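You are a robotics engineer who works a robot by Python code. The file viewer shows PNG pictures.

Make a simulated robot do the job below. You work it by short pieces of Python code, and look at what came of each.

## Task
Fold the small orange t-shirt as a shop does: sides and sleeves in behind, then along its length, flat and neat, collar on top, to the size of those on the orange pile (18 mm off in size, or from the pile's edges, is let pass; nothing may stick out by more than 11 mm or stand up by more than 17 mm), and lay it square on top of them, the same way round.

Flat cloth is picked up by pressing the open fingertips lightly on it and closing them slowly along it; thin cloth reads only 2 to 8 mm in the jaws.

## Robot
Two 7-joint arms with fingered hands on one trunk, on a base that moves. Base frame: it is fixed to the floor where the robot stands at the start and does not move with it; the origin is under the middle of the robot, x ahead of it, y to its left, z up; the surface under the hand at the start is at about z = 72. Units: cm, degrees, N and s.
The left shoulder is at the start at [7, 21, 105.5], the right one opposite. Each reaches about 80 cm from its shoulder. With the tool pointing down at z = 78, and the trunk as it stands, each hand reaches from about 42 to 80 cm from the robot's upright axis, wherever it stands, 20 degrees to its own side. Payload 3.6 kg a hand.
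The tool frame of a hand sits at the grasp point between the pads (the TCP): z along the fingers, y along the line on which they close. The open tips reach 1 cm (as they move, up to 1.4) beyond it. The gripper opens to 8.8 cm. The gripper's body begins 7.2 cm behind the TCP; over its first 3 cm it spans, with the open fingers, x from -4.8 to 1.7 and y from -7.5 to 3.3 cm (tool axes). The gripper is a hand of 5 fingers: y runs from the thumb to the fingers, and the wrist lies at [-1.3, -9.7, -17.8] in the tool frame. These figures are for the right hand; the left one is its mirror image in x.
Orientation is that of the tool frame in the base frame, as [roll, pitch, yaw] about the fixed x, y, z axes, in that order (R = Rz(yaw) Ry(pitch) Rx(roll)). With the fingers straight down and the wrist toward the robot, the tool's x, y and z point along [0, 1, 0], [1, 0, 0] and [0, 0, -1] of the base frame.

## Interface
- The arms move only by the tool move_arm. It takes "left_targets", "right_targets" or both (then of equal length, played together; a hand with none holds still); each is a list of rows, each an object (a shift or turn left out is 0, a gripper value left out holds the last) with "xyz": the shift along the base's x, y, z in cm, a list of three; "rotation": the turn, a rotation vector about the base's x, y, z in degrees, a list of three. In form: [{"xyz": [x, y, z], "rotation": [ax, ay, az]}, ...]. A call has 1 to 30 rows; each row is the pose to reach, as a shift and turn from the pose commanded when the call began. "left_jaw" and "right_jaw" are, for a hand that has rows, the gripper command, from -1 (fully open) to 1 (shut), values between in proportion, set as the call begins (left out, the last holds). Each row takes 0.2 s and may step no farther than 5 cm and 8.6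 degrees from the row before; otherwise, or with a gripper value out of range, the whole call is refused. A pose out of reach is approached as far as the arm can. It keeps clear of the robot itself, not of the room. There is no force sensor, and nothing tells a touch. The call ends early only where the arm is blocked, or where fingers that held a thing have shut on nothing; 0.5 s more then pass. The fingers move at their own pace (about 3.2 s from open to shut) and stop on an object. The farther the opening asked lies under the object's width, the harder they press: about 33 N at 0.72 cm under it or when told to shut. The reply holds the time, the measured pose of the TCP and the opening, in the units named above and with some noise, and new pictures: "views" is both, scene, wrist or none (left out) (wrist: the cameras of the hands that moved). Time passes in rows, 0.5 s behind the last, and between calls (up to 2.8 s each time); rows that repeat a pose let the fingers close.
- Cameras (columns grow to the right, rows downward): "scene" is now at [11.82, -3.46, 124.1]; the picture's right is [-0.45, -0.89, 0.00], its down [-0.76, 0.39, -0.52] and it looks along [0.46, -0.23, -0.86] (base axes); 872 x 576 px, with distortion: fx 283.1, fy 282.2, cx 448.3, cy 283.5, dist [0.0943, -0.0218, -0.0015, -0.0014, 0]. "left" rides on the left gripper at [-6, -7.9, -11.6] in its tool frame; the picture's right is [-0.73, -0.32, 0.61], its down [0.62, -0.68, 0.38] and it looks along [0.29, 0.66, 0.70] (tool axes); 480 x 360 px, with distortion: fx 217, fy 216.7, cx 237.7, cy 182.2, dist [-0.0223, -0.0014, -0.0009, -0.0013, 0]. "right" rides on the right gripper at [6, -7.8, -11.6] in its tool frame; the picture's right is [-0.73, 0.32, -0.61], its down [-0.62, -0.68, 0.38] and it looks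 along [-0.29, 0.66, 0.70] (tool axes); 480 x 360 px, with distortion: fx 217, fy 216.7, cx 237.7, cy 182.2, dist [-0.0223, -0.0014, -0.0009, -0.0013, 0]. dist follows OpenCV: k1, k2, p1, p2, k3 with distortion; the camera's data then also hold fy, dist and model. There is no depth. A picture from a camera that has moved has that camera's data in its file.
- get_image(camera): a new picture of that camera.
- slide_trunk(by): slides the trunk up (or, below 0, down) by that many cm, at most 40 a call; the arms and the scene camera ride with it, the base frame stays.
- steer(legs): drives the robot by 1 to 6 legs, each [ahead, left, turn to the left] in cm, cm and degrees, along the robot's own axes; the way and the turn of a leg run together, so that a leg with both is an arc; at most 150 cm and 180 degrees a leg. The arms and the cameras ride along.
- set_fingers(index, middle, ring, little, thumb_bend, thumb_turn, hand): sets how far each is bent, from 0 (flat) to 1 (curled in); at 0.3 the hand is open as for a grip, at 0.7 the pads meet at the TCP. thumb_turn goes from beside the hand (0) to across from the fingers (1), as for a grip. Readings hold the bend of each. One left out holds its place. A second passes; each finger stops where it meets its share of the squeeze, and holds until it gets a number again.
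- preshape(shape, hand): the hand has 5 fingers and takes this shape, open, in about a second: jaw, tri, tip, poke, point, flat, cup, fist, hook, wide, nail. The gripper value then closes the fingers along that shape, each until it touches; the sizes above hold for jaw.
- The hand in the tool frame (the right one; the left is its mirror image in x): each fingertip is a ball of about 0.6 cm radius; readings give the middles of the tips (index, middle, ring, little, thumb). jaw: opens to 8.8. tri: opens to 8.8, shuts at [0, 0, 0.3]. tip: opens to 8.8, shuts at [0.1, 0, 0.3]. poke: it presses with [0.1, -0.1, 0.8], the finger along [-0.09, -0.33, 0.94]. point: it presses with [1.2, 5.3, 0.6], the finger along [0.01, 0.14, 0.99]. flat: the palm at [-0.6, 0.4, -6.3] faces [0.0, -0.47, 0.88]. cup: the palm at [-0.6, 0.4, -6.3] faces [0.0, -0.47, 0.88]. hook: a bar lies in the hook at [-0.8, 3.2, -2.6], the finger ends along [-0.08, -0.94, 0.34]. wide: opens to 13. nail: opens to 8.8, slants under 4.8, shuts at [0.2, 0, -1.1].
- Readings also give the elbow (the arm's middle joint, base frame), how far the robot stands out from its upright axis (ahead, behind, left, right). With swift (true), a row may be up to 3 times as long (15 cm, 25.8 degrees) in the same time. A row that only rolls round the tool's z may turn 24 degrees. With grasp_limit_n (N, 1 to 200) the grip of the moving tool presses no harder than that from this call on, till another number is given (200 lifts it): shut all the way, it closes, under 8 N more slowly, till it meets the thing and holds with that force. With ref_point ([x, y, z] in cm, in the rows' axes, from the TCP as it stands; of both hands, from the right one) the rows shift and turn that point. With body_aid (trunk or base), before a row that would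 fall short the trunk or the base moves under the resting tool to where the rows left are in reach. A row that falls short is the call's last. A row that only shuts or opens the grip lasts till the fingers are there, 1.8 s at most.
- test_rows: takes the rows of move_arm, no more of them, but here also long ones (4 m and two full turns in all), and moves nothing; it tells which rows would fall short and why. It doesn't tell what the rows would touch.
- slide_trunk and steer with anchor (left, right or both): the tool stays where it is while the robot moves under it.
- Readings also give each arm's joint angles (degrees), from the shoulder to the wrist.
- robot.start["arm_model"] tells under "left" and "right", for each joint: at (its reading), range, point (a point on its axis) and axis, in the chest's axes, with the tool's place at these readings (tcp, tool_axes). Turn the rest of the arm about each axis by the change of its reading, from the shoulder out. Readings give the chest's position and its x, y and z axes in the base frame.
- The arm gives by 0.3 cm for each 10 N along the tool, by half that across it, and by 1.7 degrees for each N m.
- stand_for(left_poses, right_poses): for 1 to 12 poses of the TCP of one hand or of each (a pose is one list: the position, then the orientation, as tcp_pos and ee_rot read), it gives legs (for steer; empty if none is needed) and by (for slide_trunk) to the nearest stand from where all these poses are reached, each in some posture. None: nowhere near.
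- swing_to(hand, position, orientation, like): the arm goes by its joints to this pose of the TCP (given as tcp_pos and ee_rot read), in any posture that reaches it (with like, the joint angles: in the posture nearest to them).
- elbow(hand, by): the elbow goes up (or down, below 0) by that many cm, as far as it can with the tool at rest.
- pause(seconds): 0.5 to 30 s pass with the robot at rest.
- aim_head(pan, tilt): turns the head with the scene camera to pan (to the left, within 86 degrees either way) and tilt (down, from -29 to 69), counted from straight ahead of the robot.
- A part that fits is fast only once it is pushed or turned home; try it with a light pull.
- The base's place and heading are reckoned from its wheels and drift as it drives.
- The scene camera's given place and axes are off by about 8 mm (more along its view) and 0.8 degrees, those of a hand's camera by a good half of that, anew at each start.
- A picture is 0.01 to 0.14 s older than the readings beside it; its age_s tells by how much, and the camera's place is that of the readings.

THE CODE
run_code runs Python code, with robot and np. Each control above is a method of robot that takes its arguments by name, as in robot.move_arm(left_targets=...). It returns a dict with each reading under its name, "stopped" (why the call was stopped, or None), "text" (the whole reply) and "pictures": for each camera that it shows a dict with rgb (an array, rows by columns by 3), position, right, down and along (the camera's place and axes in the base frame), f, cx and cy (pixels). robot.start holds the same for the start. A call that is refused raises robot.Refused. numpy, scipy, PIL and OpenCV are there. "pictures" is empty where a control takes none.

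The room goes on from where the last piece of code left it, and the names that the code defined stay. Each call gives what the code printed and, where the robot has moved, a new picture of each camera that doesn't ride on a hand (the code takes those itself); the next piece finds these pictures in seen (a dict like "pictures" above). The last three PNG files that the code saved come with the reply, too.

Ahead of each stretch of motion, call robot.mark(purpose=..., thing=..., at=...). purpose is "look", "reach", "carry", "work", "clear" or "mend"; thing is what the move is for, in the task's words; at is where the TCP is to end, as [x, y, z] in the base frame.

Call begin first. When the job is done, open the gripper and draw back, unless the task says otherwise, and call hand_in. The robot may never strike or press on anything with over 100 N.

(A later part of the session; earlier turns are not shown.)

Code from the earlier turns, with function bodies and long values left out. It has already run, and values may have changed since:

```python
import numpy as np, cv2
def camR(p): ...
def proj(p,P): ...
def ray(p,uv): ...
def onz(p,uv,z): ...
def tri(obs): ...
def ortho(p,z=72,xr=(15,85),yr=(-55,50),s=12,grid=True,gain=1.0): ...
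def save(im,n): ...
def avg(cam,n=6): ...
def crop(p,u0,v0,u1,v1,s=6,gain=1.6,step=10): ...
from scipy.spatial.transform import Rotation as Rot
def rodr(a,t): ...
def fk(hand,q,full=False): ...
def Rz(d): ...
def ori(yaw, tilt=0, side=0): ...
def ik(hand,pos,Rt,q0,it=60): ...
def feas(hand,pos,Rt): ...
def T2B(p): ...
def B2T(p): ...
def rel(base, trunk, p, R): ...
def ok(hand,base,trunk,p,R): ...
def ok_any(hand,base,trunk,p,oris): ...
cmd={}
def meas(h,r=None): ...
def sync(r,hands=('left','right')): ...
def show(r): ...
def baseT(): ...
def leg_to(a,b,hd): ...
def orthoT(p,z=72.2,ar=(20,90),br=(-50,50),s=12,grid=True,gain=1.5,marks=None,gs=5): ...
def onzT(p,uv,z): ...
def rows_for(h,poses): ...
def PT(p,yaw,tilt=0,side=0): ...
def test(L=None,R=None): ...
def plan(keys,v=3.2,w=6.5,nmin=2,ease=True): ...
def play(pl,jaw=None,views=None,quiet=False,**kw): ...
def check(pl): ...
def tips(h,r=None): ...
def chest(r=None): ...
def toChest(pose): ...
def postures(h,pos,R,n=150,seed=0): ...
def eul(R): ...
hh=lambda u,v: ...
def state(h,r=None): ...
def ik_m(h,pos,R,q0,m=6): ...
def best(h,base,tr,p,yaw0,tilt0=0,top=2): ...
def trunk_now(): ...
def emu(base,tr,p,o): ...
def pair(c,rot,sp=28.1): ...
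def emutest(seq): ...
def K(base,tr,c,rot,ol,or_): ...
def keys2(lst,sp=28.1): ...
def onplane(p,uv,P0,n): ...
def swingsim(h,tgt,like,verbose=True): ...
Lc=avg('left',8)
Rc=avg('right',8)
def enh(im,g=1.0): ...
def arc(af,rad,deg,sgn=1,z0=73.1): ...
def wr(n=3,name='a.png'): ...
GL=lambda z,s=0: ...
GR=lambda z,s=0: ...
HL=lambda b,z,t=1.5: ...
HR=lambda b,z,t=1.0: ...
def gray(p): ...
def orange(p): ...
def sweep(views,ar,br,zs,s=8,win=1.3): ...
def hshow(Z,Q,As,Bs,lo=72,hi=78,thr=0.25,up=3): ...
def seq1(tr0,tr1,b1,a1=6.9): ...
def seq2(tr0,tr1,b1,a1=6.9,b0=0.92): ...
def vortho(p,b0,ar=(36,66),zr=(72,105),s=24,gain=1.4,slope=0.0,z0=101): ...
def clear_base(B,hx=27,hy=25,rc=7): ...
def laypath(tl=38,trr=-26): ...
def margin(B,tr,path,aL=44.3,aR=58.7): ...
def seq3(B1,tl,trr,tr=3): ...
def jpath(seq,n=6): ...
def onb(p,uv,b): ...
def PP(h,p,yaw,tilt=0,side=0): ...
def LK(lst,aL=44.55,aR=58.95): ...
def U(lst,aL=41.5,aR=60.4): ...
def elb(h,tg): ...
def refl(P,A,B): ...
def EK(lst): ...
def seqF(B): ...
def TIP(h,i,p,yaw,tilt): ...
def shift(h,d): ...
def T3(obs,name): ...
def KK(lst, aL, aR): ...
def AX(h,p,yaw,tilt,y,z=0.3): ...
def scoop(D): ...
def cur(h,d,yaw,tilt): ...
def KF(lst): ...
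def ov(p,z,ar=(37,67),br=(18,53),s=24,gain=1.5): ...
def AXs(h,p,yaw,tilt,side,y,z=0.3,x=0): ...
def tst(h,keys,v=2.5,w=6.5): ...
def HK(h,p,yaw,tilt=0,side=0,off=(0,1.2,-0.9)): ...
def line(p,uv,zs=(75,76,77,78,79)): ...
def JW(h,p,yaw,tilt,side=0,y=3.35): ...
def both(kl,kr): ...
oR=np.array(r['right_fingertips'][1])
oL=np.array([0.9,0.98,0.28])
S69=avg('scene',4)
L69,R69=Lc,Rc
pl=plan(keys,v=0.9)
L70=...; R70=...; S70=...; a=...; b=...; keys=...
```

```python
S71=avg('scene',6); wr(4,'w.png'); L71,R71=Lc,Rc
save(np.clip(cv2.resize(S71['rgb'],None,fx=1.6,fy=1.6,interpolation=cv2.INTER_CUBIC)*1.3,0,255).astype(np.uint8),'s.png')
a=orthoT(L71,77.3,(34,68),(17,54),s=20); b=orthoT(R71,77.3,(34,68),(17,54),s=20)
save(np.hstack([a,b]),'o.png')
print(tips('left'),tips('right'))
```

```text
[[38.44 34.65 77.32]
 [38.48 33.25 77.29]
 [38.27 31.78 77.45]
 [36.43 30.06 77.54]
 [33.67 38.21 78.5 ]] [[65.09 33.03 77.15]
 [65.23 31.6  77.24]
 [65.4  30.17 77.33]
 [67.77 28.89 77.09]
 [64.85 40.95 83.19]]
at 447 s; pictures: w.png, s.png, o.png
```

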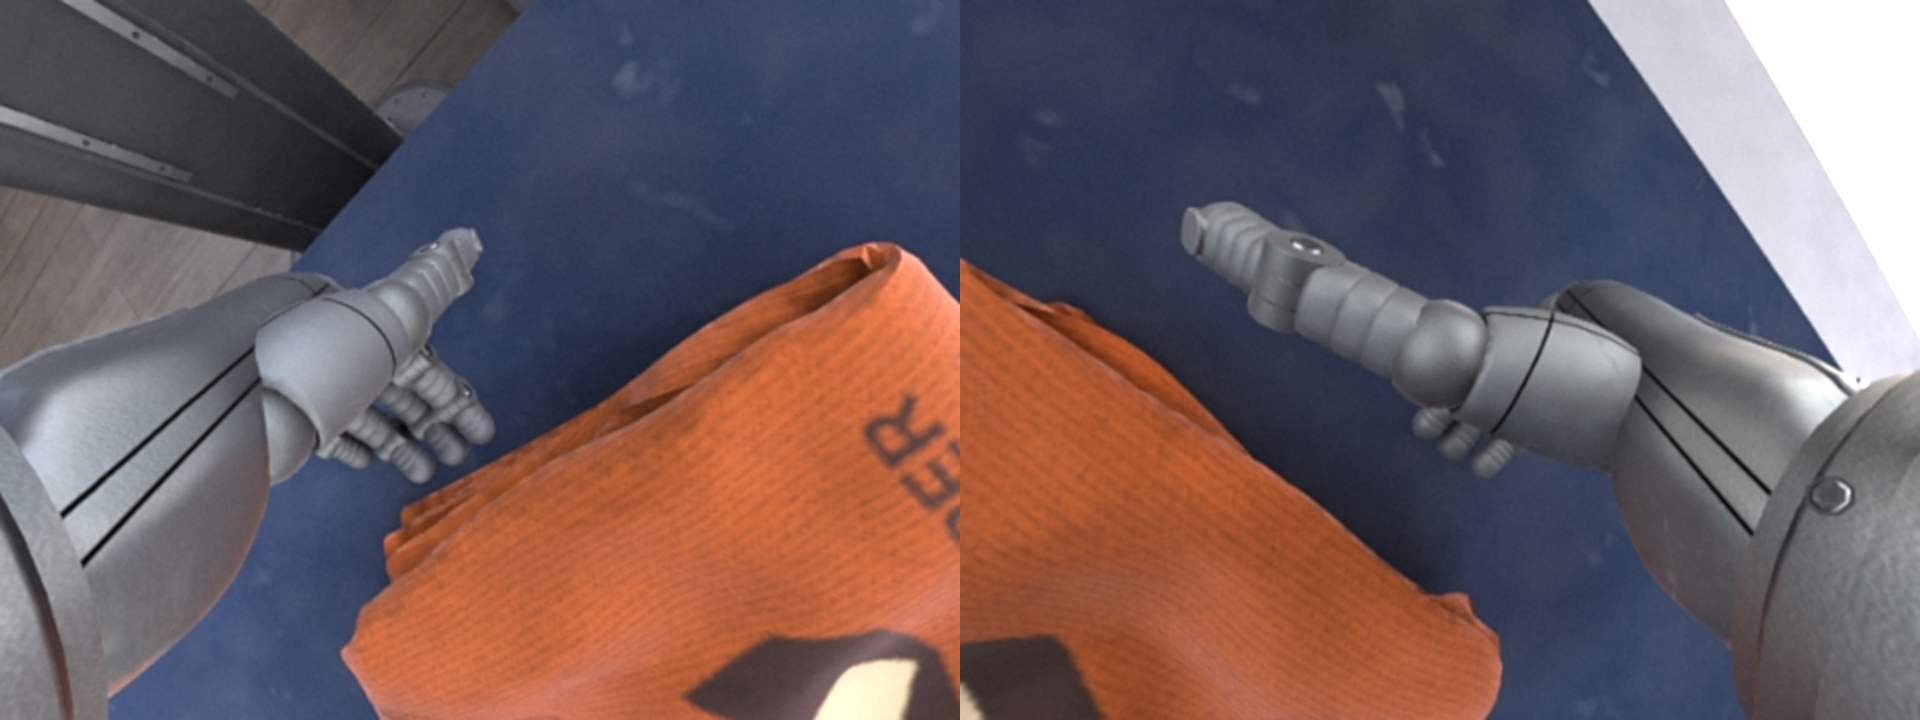

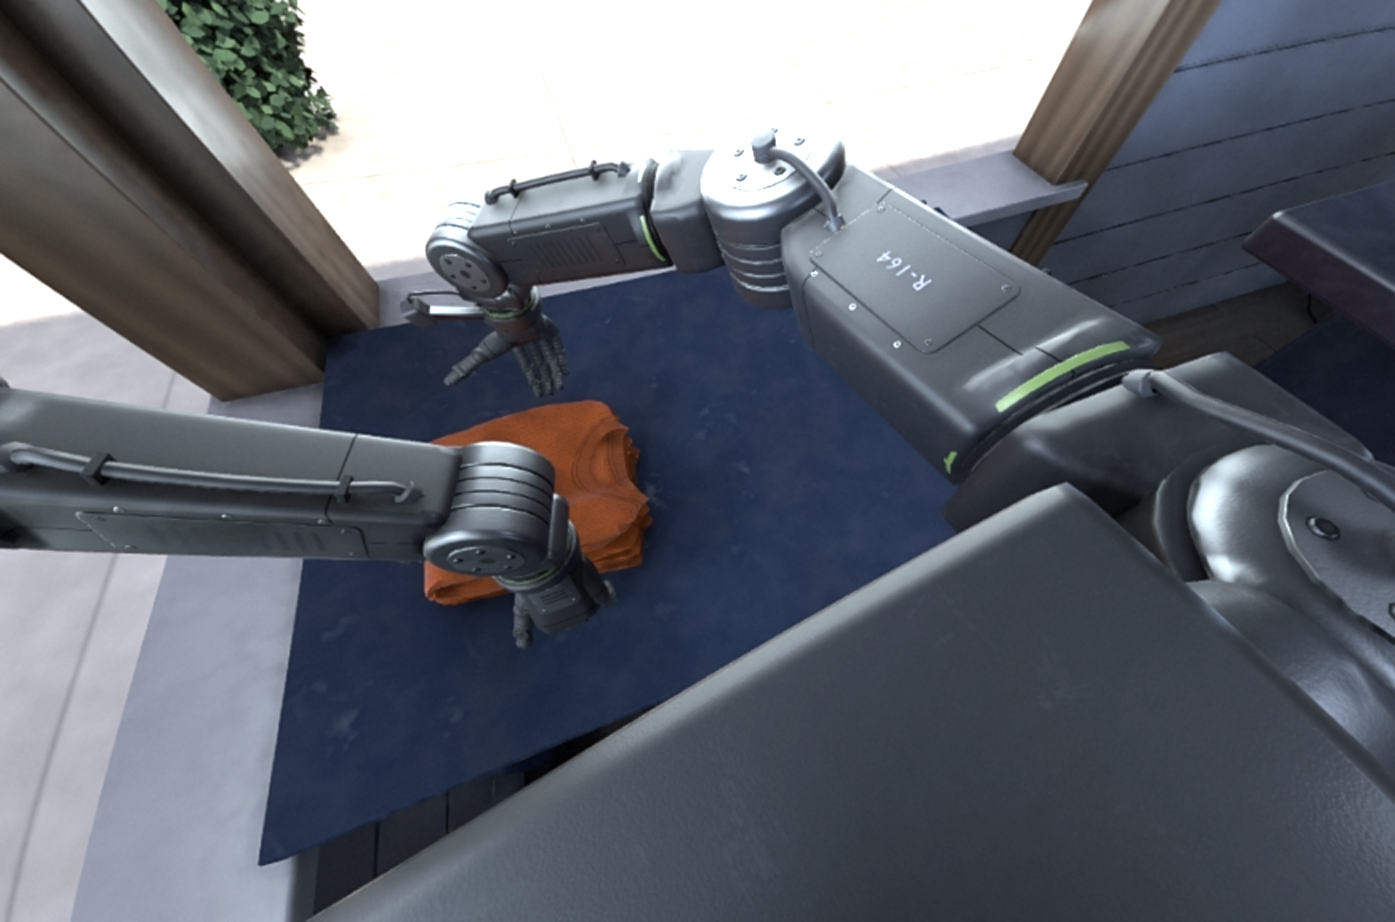

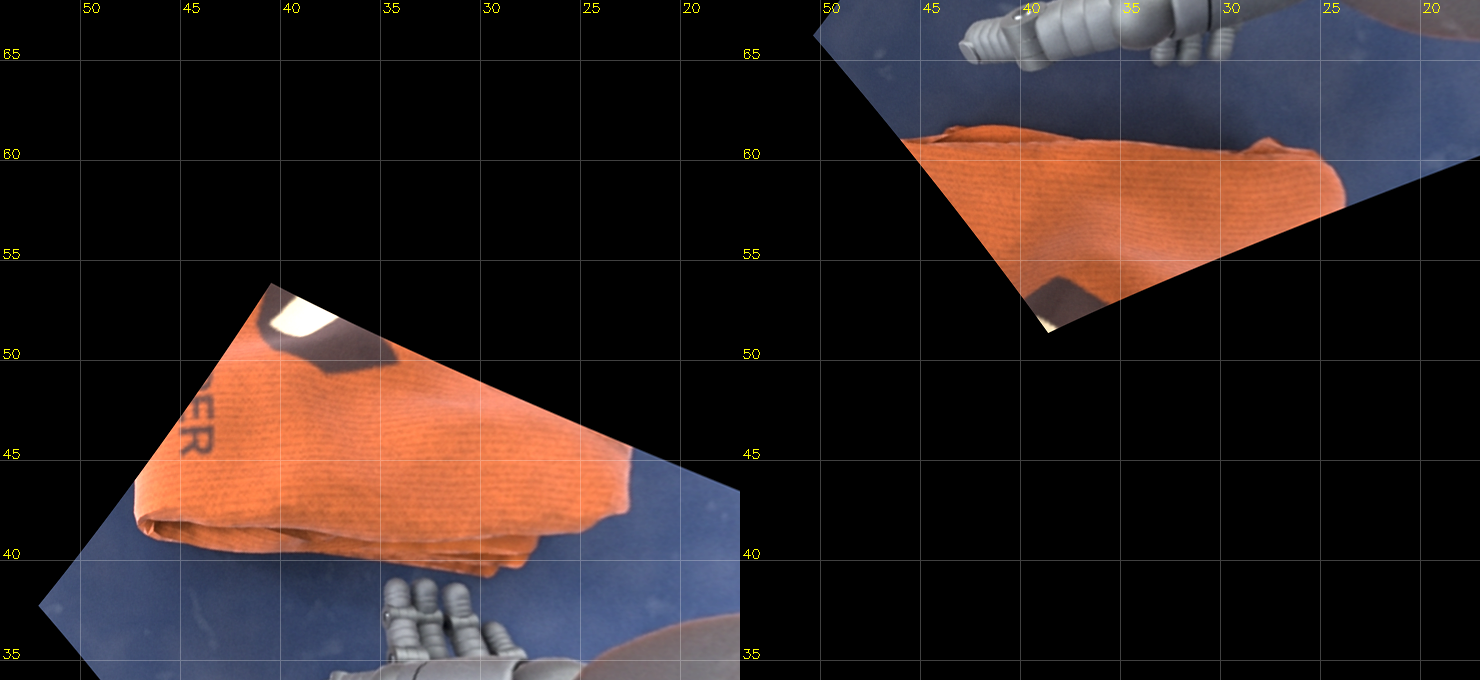

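```python
print(oL,oR)
kL=[HK('left',(38.6,42.0,76.7),-180,-35,0,oL)]
kR=[HK('right',(63.8,40.8,76.7),0,-30,0,oR)]
print(B2T(cmd['left'][0]),B2T(kL[0][0]),np.degrees(Rot.from_matrix(kL[0][1]@cmd['left'][1].T).magnitude()))
print(B2T(cmd['right'][0]),B2T(kR[0][0]),np.degrees(Rot.from_matrix(kR[0][1]@cmd['right'][1].T).magnitude()))
pl=plan({'left':kL,'right':kR},v=2.5)
print(check(pl))
print(B2T(L71['position']),B2T(R71['position']),B2T(S71['position']))
```

```text
[0.9  0.98 0.28] [-0.9   0.99  0.28]
[39.04 33.9  77.99] [39.24 42.9  77.49] 7.484434099250798e-15
[64.48 32.3  77.94] [63.08 41.7  77.44] 9.560835517566999e-15
6 rows: ['every row is in reach']
True
[38.85 40.15 92.07] [63.67 38.47 91.93] [ 19.92  23.45 127.02]
at 447 s; pictures: scene
```

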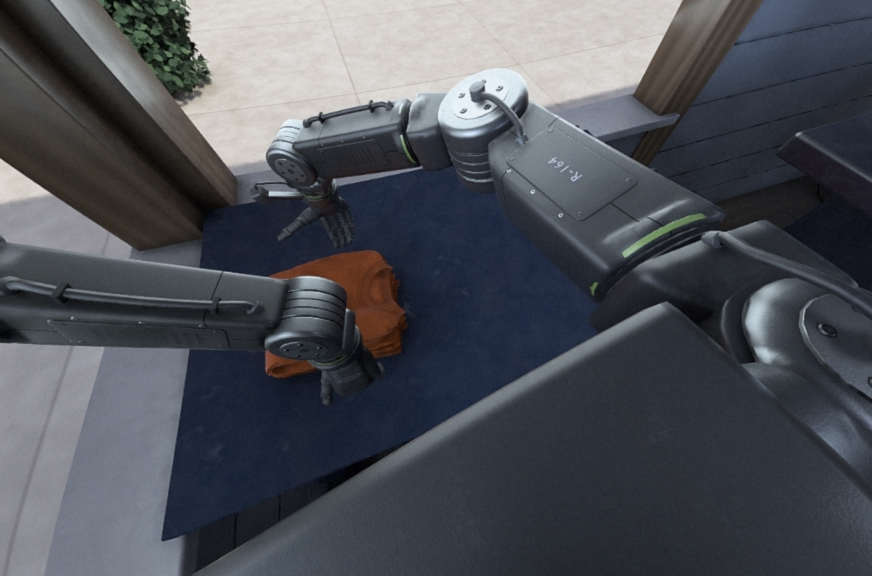

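```python
robot.mark(purpose='reach',thing='side folds of the small orange t-shirt',at=[float(x) for x in kL[0][0]])
r=play(pl,quiet=True)
print(tips('left'),tips('right'))
S72=avg('scene',6); wr(4,'w.png'); L72,R72=Lc,Rc
a=orthoT(L72,77.3,(34,68),(22,56),s=22); b=orthoT(R72,77.3,(34,68),(22,56),s=22)
save(np.hstack([a,b]),'o.png')
```

```text
[[38.67 43.65 76.8 ]
 [38.72 42.25 76.76]
 [38.51 40.78 76.93]
 [36.66 39.06 77.02]
 [33.9  47.21 77.97]] [[63.76 42.47 76.66]
 [63.89 41.04 76.75]
 [64.06 39.61 76.84]
 [66.44 38.33 76.61]
 [63.51 50.4  82.69]]
at 449 s; pictures: scene, w.png, o.png
```

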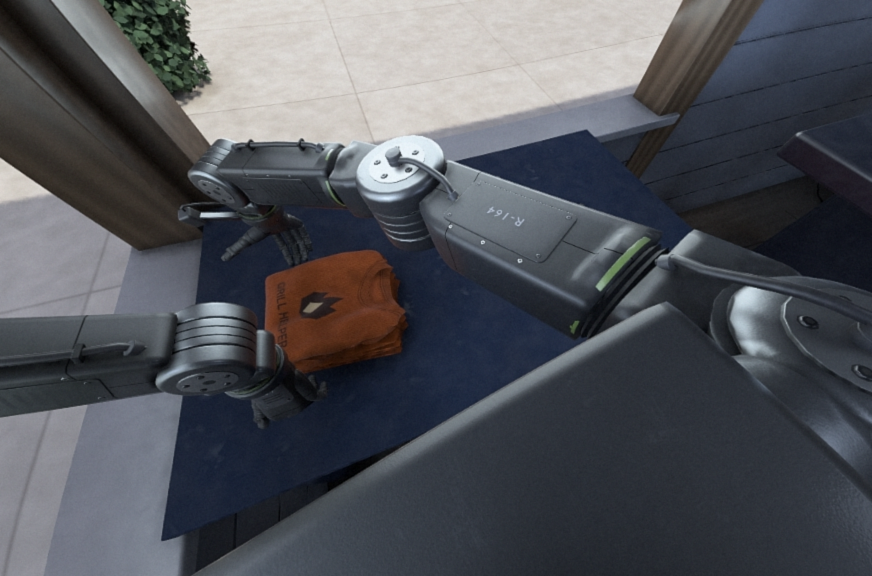

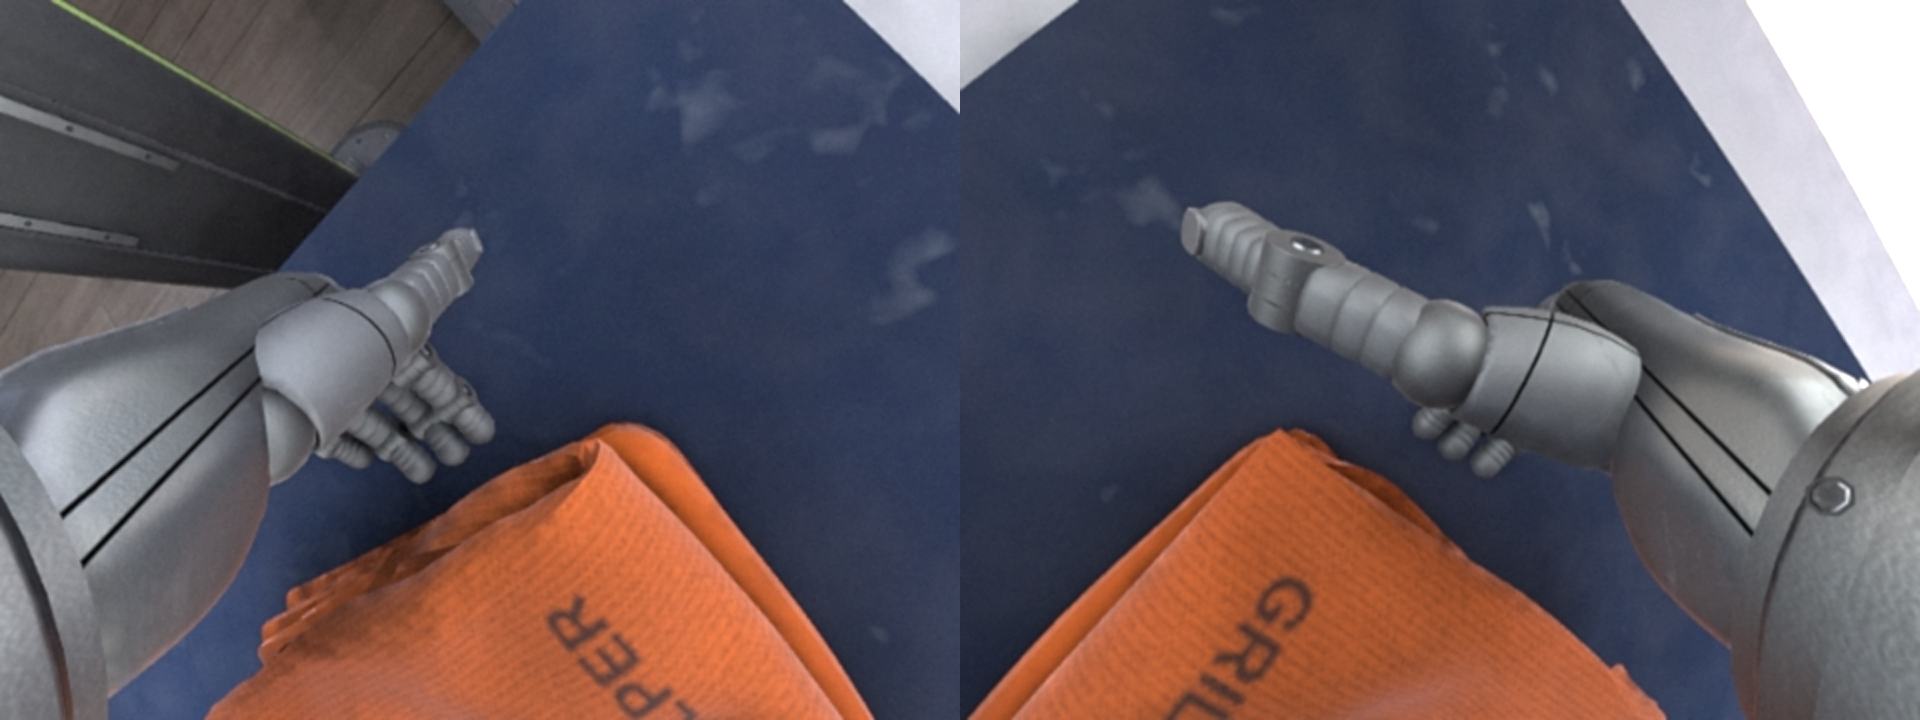

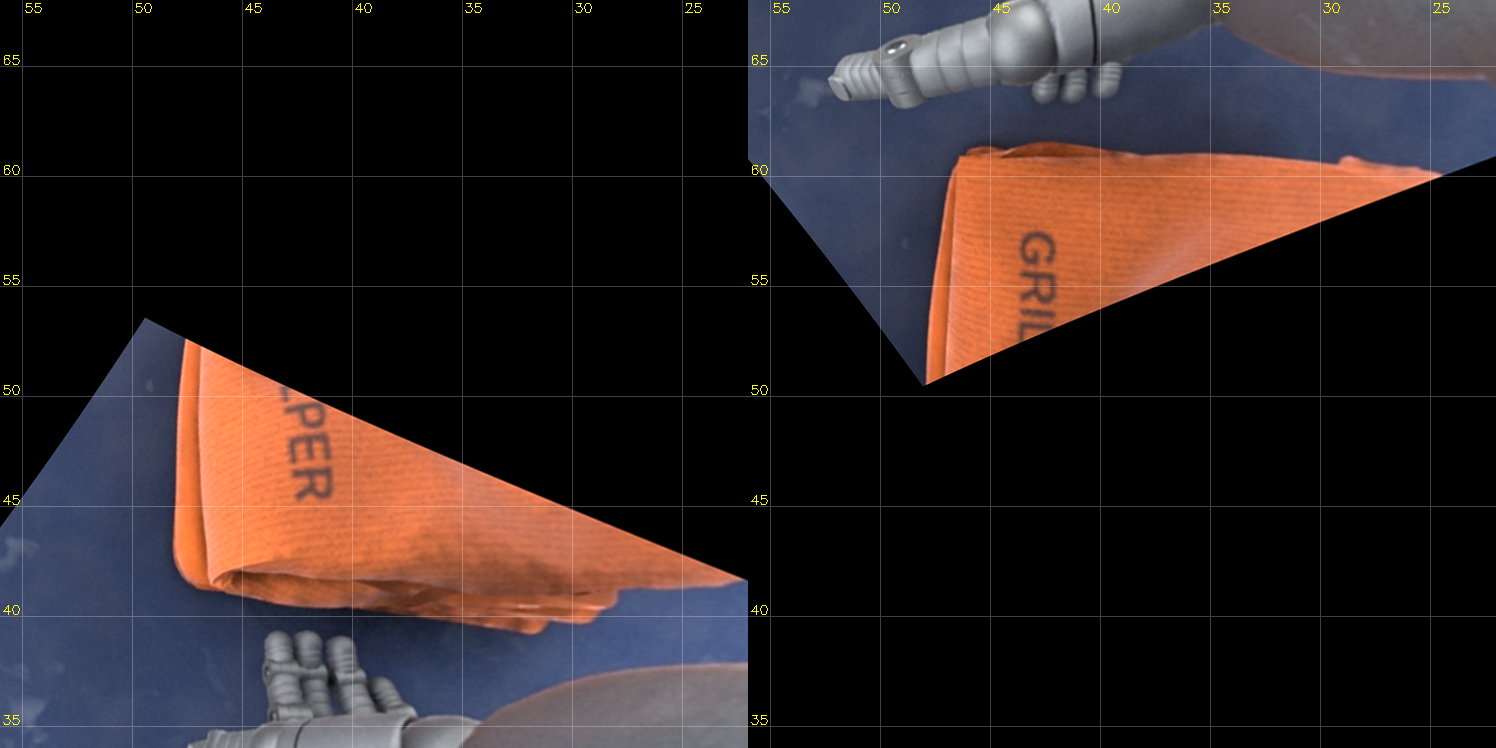

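```python
zs=np.arange(75,81.01,0.1)
Z,Q,As,Bs=sweep([L71,L72],(38,54),(24,50),zs); h1=hshow(Z,Q,As,Bs,75,81,up=5)
Z,Q,As,Bs=sweep([R71,R72],(49,65),(24,50),zs); h2=hshow(Z,Q,As,Bs,75,81,up=5)
save(np.vstack([h2,h1]),'h.png')
save(crop(S72,250,230,430,400,s=7,gain=1.9),'c.png')
save(np.hstack([crop(L72,190,190,370,340,s=5,gain=1.2),crop(R72,110,190,290,340,s=5,gain=1.2)]),'c2.png')
```

```text
at 449 s; pictures: h.png, c.png, c2.png
```

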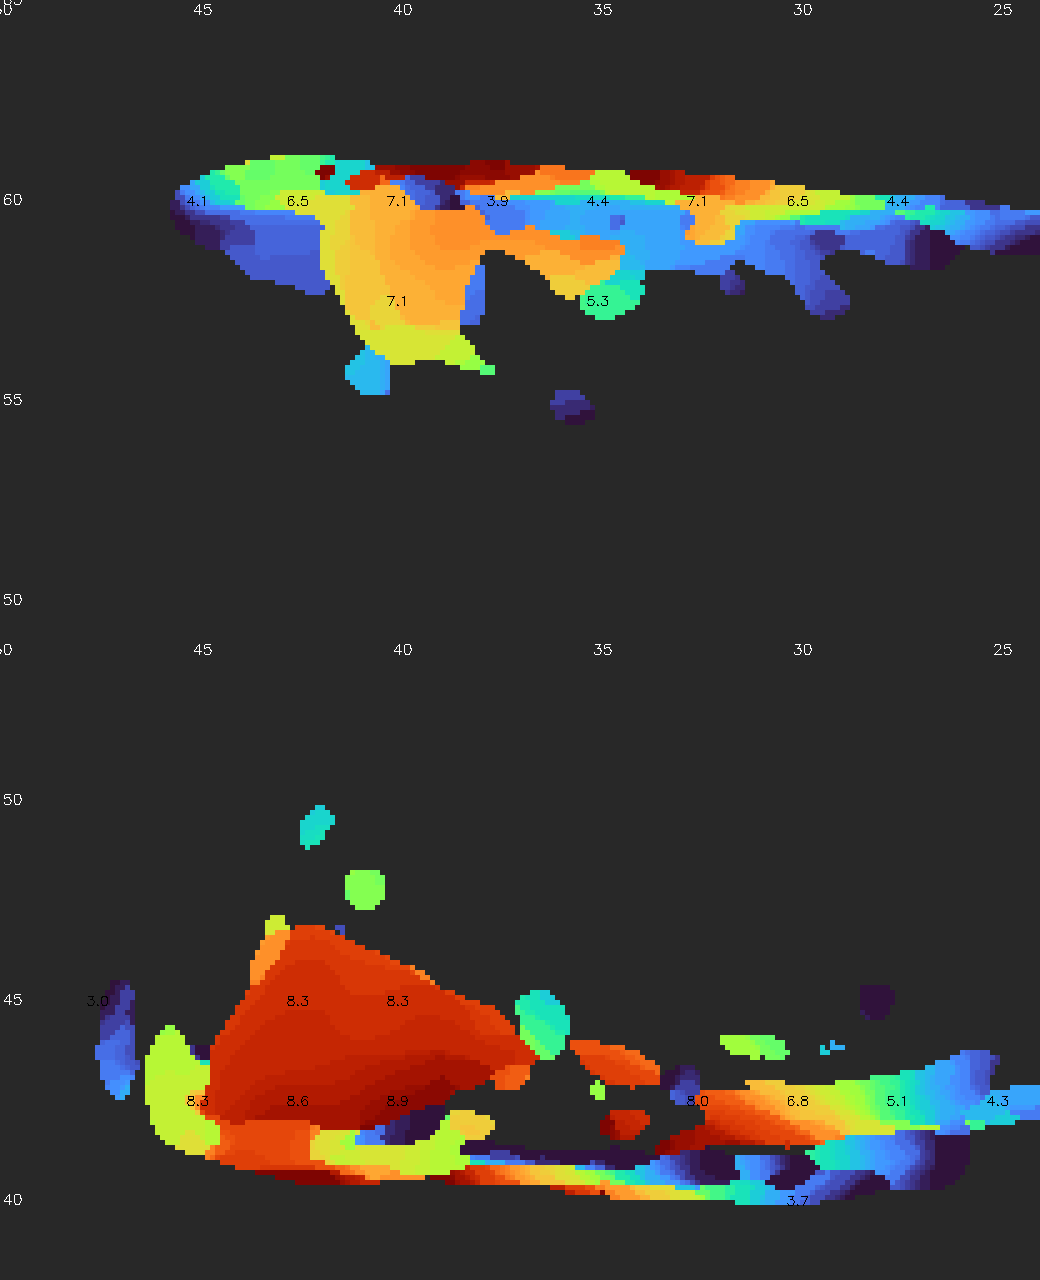

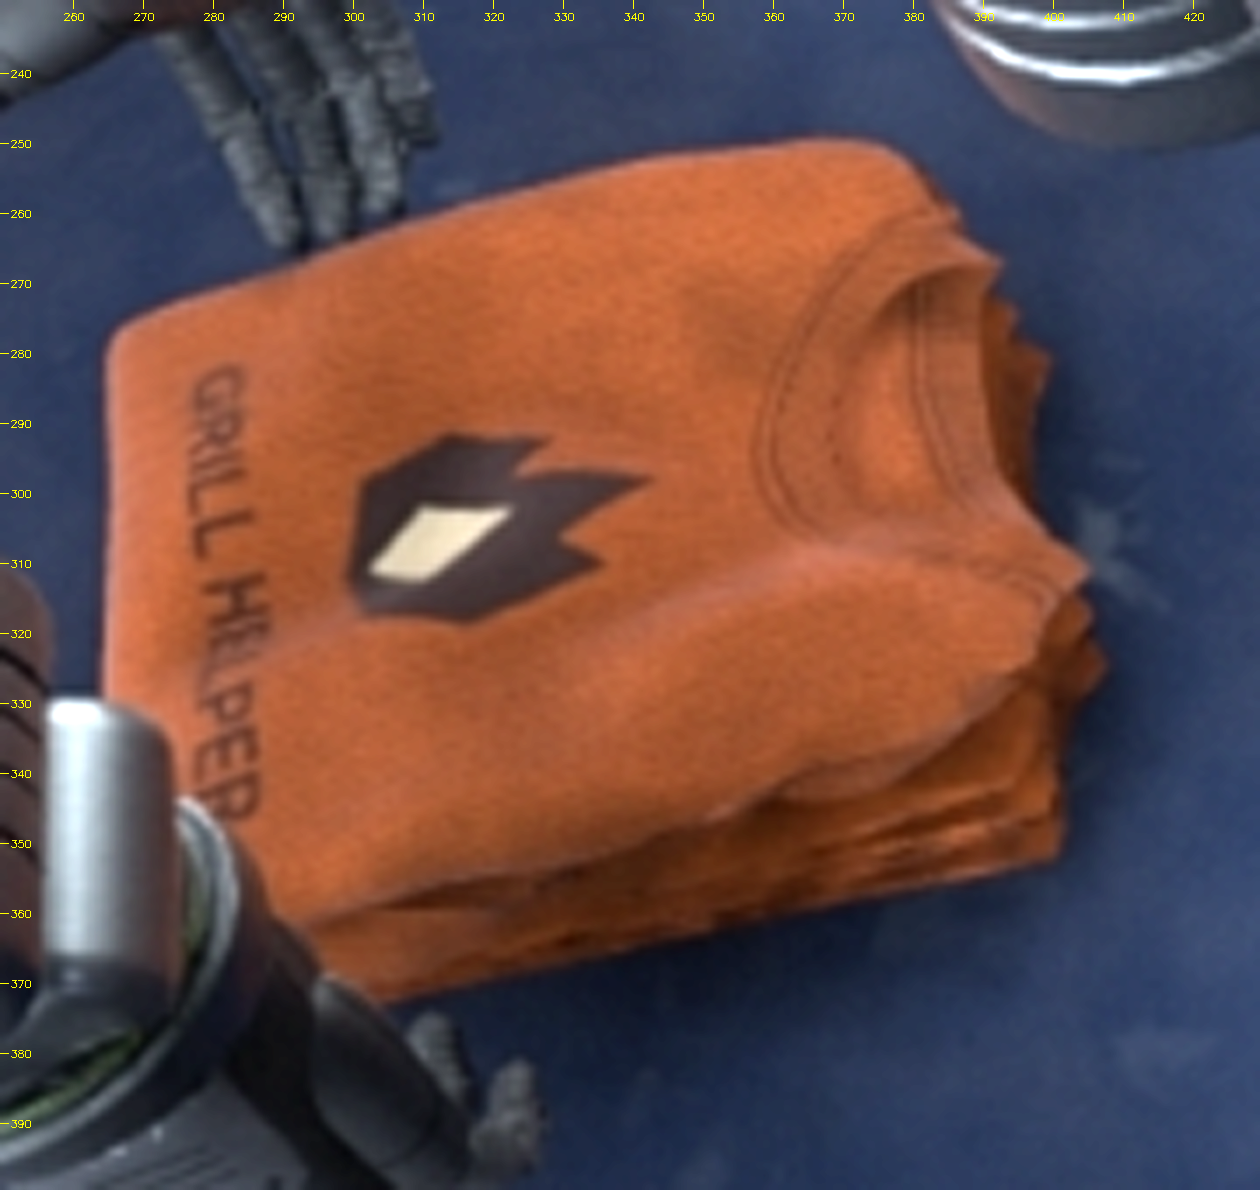

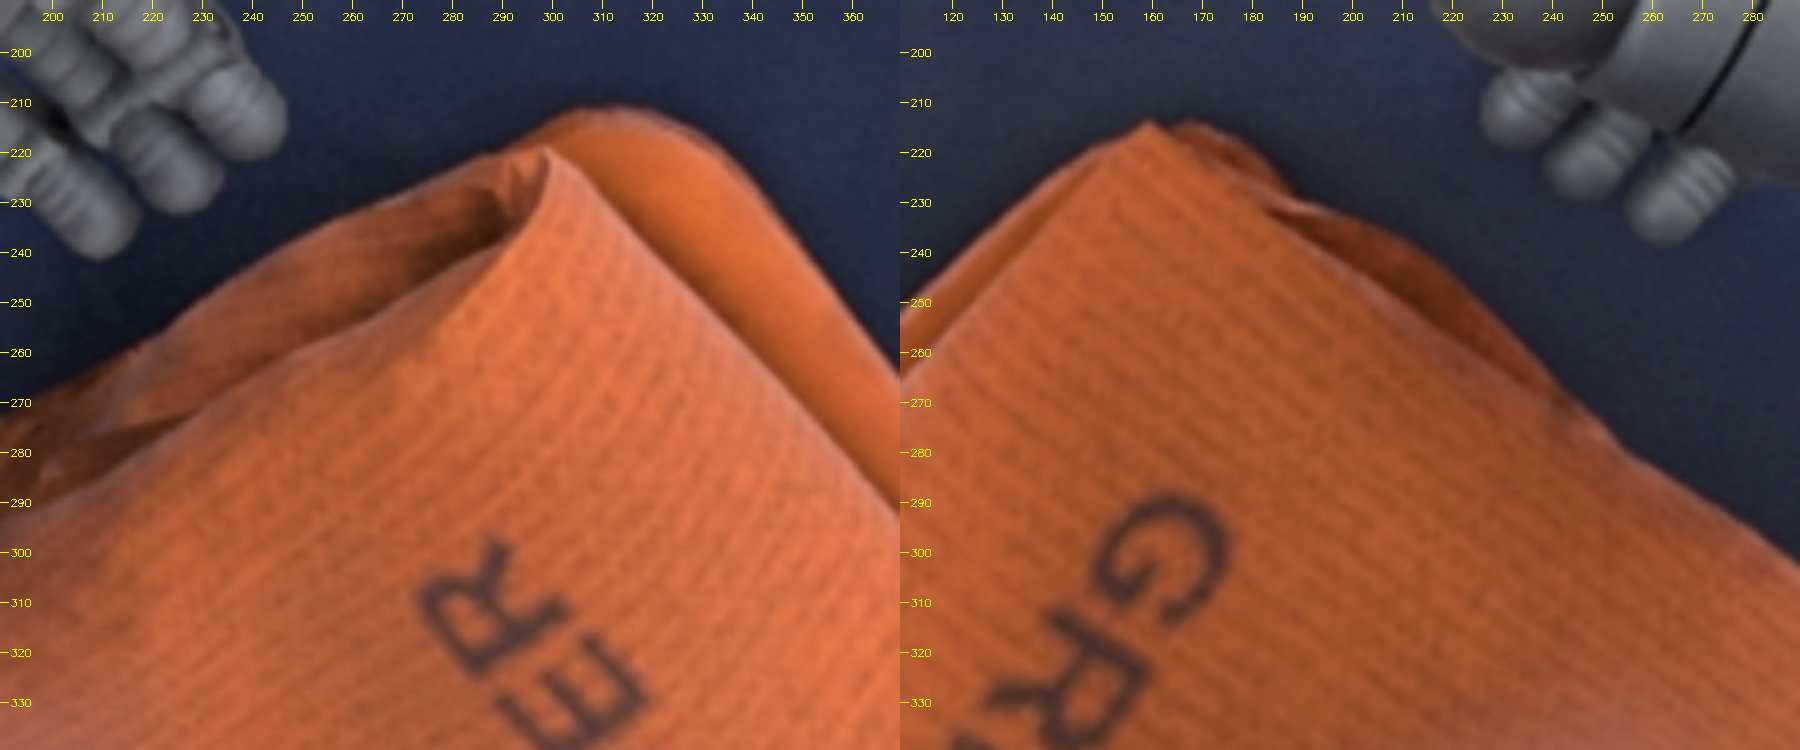

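```python
save(np.hstack([crop(L71,320,150,480,360,s=5,gain=1.2),crop(L72,250,150,410,360,s=5,gain=1.2)]),'c1.png')
save(np.hstack([crop(R71,0,260,100,360,s=7,gain=1.2),crop(R72,100,260,200,360,s=7,gain=1.2)]),'c2.png')
save(crop(S72,265,270,355,360,s=12,gain=1.9,step=5),'c.png')
```

```text
at 449 s; pictures: c1.png, c2.png, c.png
```

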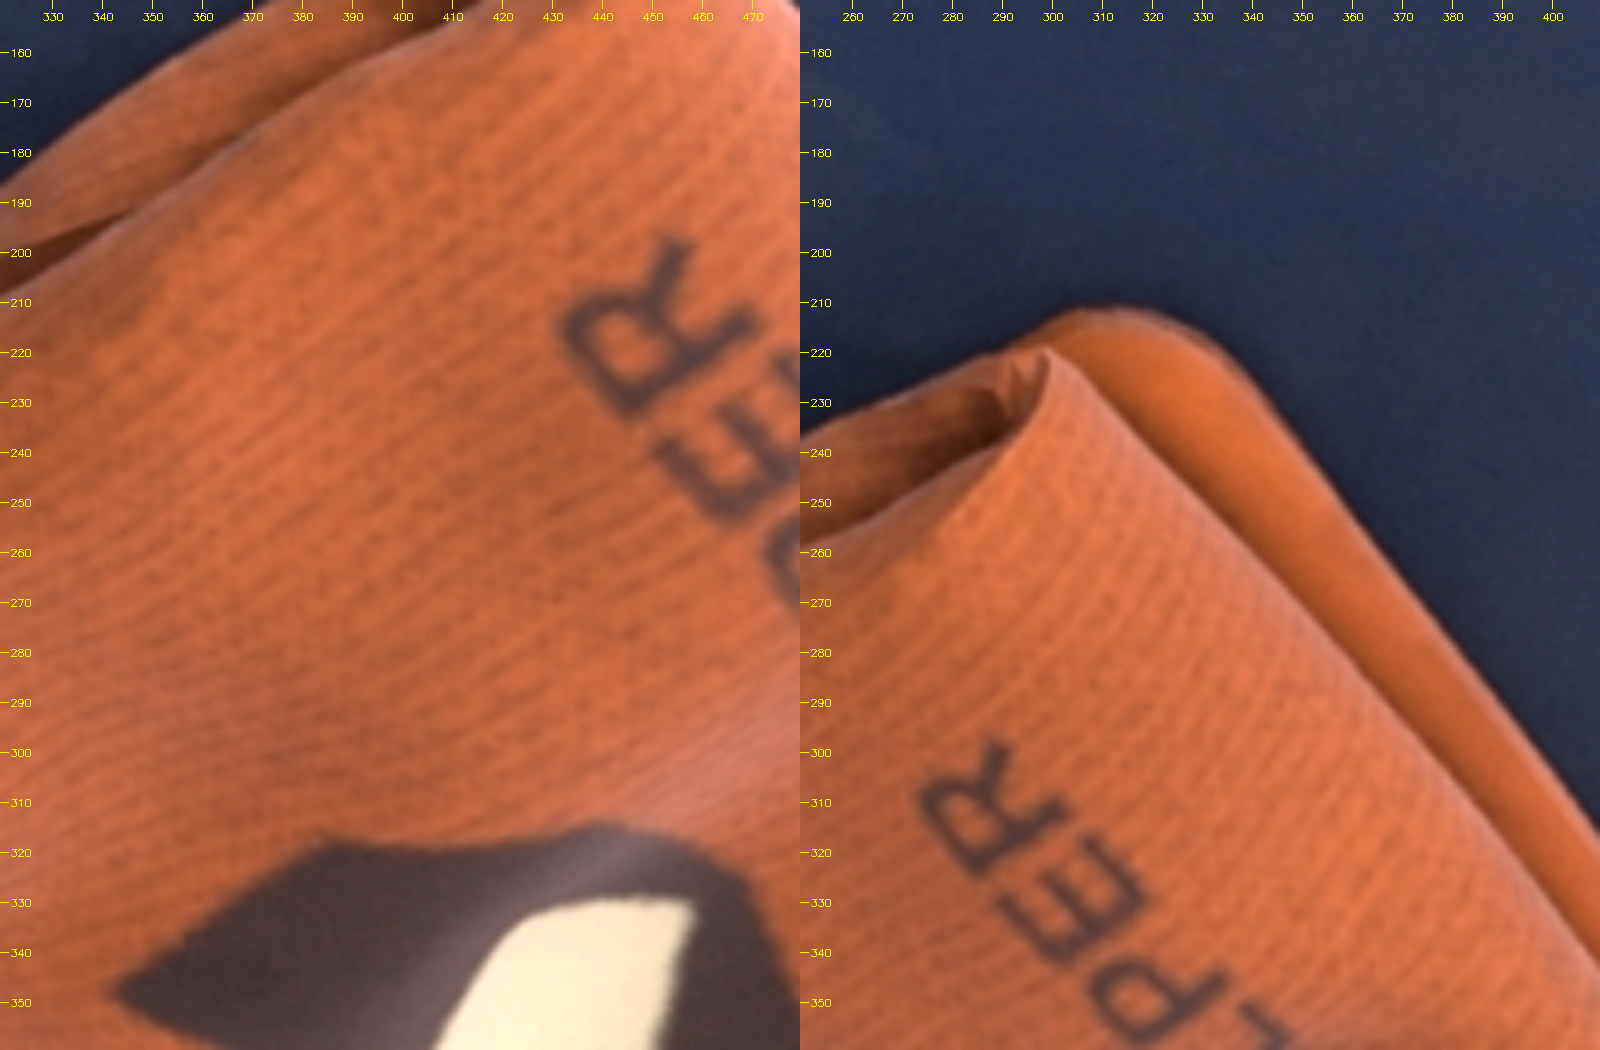

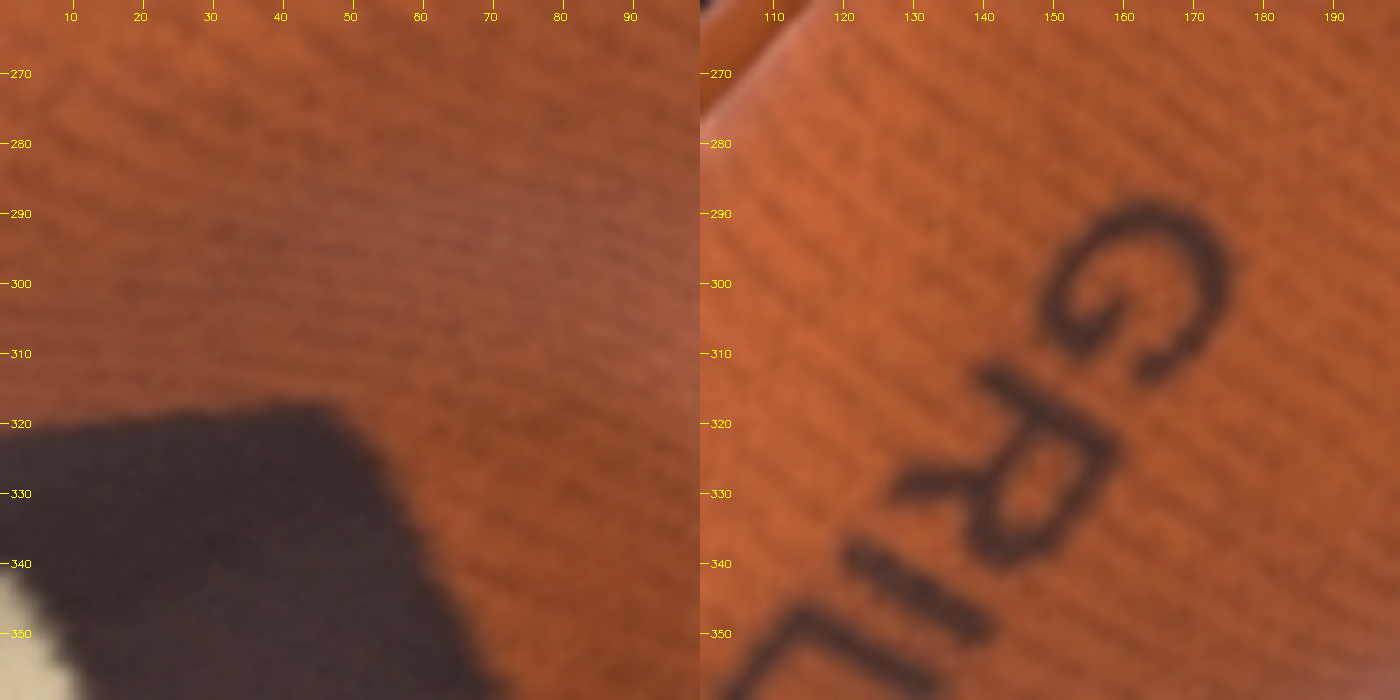

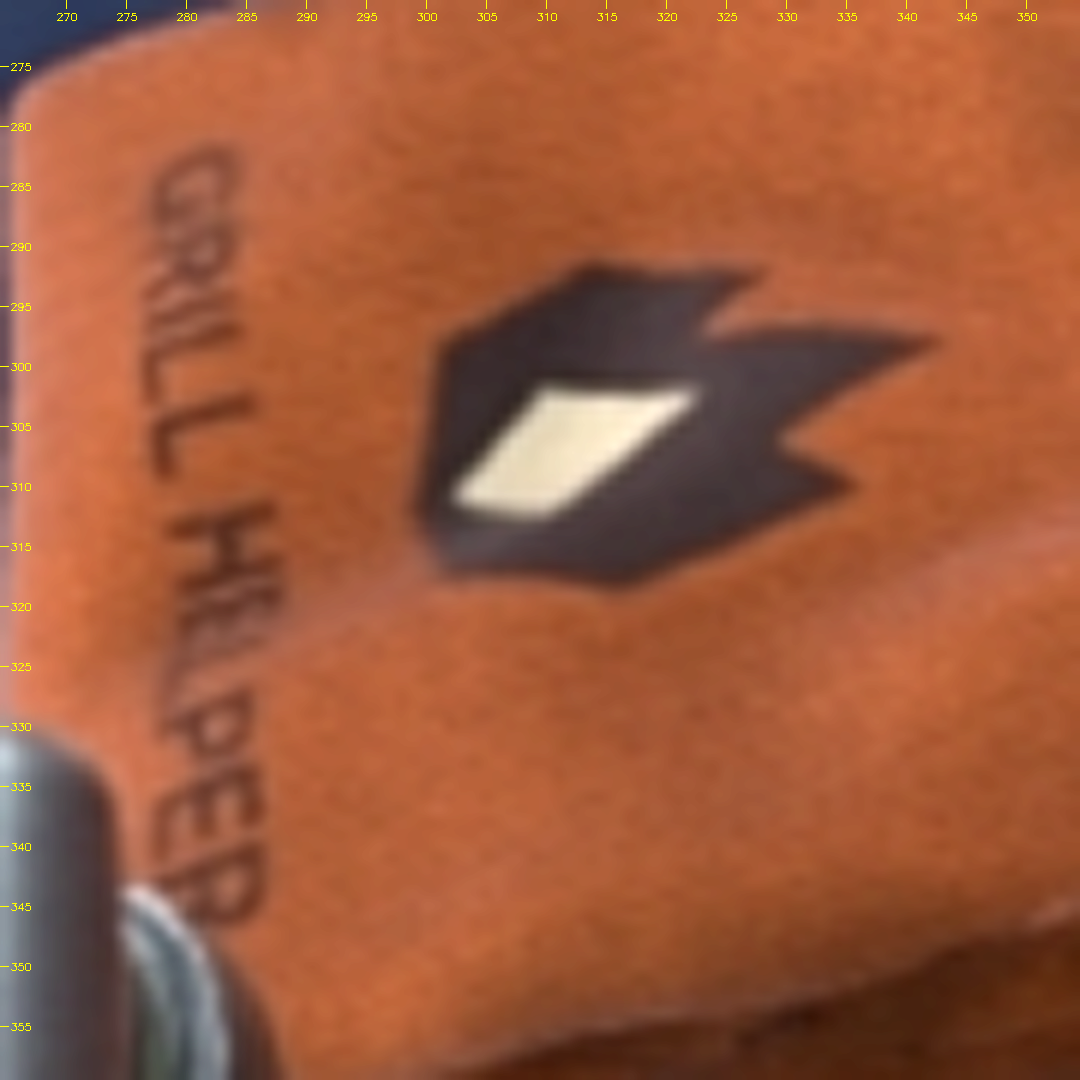

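```python
T3([(L71,(443.5,218)),(L72,(284,312.5))],'R hole LL')
T3([(L71,(443.5,218)),(S72,(283.5,343.7))],'R hole L71S')
T3([(L72,(284,312.5)),(S72,(283.5,343.7))],'R hole L72S')
T3([(L71,(465,251.5)),(L72,(302,340))],'E top LL')
T3([(L72,(316,348.5)),(S72,(283,330.3))],'P hole L72S')
T3([(L71,(341.5,348)),(S72,(336,310))],'flame near tip')
T3([(L71,(385,317)),(S72,(316.3,318.7))],'flame near corner')
T3([(L71,(458,330)),(S72,(302.2,311))],'cream corner')
T3([(R71,(47,317)),(S72,(313.3,291.3))],'flame far corner')
T3([(R72,(162,300)),(S72,(281,285))],'G')
T3([(R72,(148,329)),(S72,(281.7,291.3))],'R1 hole')
T3([(L71,(439,122)),(L72,(293,221))],'corner inner')
print(B2T(L72['position']),B2T(R72['position']))
```

```text
R hole LL          [44.55 43.11 80.24] [0.02, 0.02]
R hole L71S        [42.49 42.18 84.04] [0.19, 0.19]
R hole L72S        [44.05 43.54 80.98] [0.15, 0.15]
E top LL           [46.35 42.9  80.11] [0.01, 0.01]
P hole L72S        [46.54 43.61 80.77] [0.07, 0.07]
flame near tip     [47.93 35.17 79.89] [0.01, 0.01]
flame near corner  [46.79 38.29 80.82] [0.01, 0.01]
cream corner       [49.37 40.54 80.22] [0.1, 0.1]
flame far corner   [54.57 38.61 78.06] [0.49, 0.49]
G                  [57.31 43.89 79.15] [0.37, 0.37]
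R1 hole            [55.76 43.69 79.3 ] [0.47, 0.47]
corner inner       [41.2  46.31 78.53] [0.07, 0.07]
[39.08 49.12 91.55] [62.33 47.93 91.44]
at 449 s; pictures: none, as the robot has not moved
```

```python
kL=[HK('left',(38.7,42.2,80.6),-180,-35,0,oL),HK('left',(40.3,42.4,82.4),-180,-35,0,oL),HK('left',(42.7,42.6,81.8),-180,-35,0,oL),HK('left',(42.8,42.6,79.8),-180,-35,0,oL),HK('left',(42.8,42.6,77.6),-180,-35,0,oL)]
kR=[HK('right',(63.6,41.0,79.8),0,-30,0,oR),HK('right',(62.0,41.5,81.6),0,-30,0,oR),HK('right',(59.4,42.0,81.0),0,-30,0,oR),HK('right',(59.3,42.0,79.4),0,-30,0,oR),HK('right',(59.3,42.0,77.6),0,-30,0,oR)]
pl=plan({'left':kL,'right':kR},v=1.5)
if check(pl):
    robot.mark(purpose='work',thing='small orange t-shirt (press its side folds flat)',at=[float(x) for x in kL[-1][0]])
    r=play(pl,quiet=True)
    print(state('left'));print(state('right'))
    S73=avg('scene',4); wr(3,'w.png'); L73,R73=Lc,Rc
    save(crop(S73,250,230,430,400,s=6,gain=1.9),'c.png')
```

```text
11 rows: ['every row is in reach']
dz 0.04 tipz [77.67 77.69 77.82 78.9 ] bend [0.69, 0.68, 0.67, 0.55, 0.76, 0.13] rot [-144.9, -0.2, -96.4]
dz 0.05 tipz [77.67 77.76 77.85 83.7 ] bend [0.68, 0.67, 0.67, 0.48, 0.41, 0.14] rot [-149.9, -0.1, 83.7]
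at 452 s; pictures: scene, w.png, c.png
```

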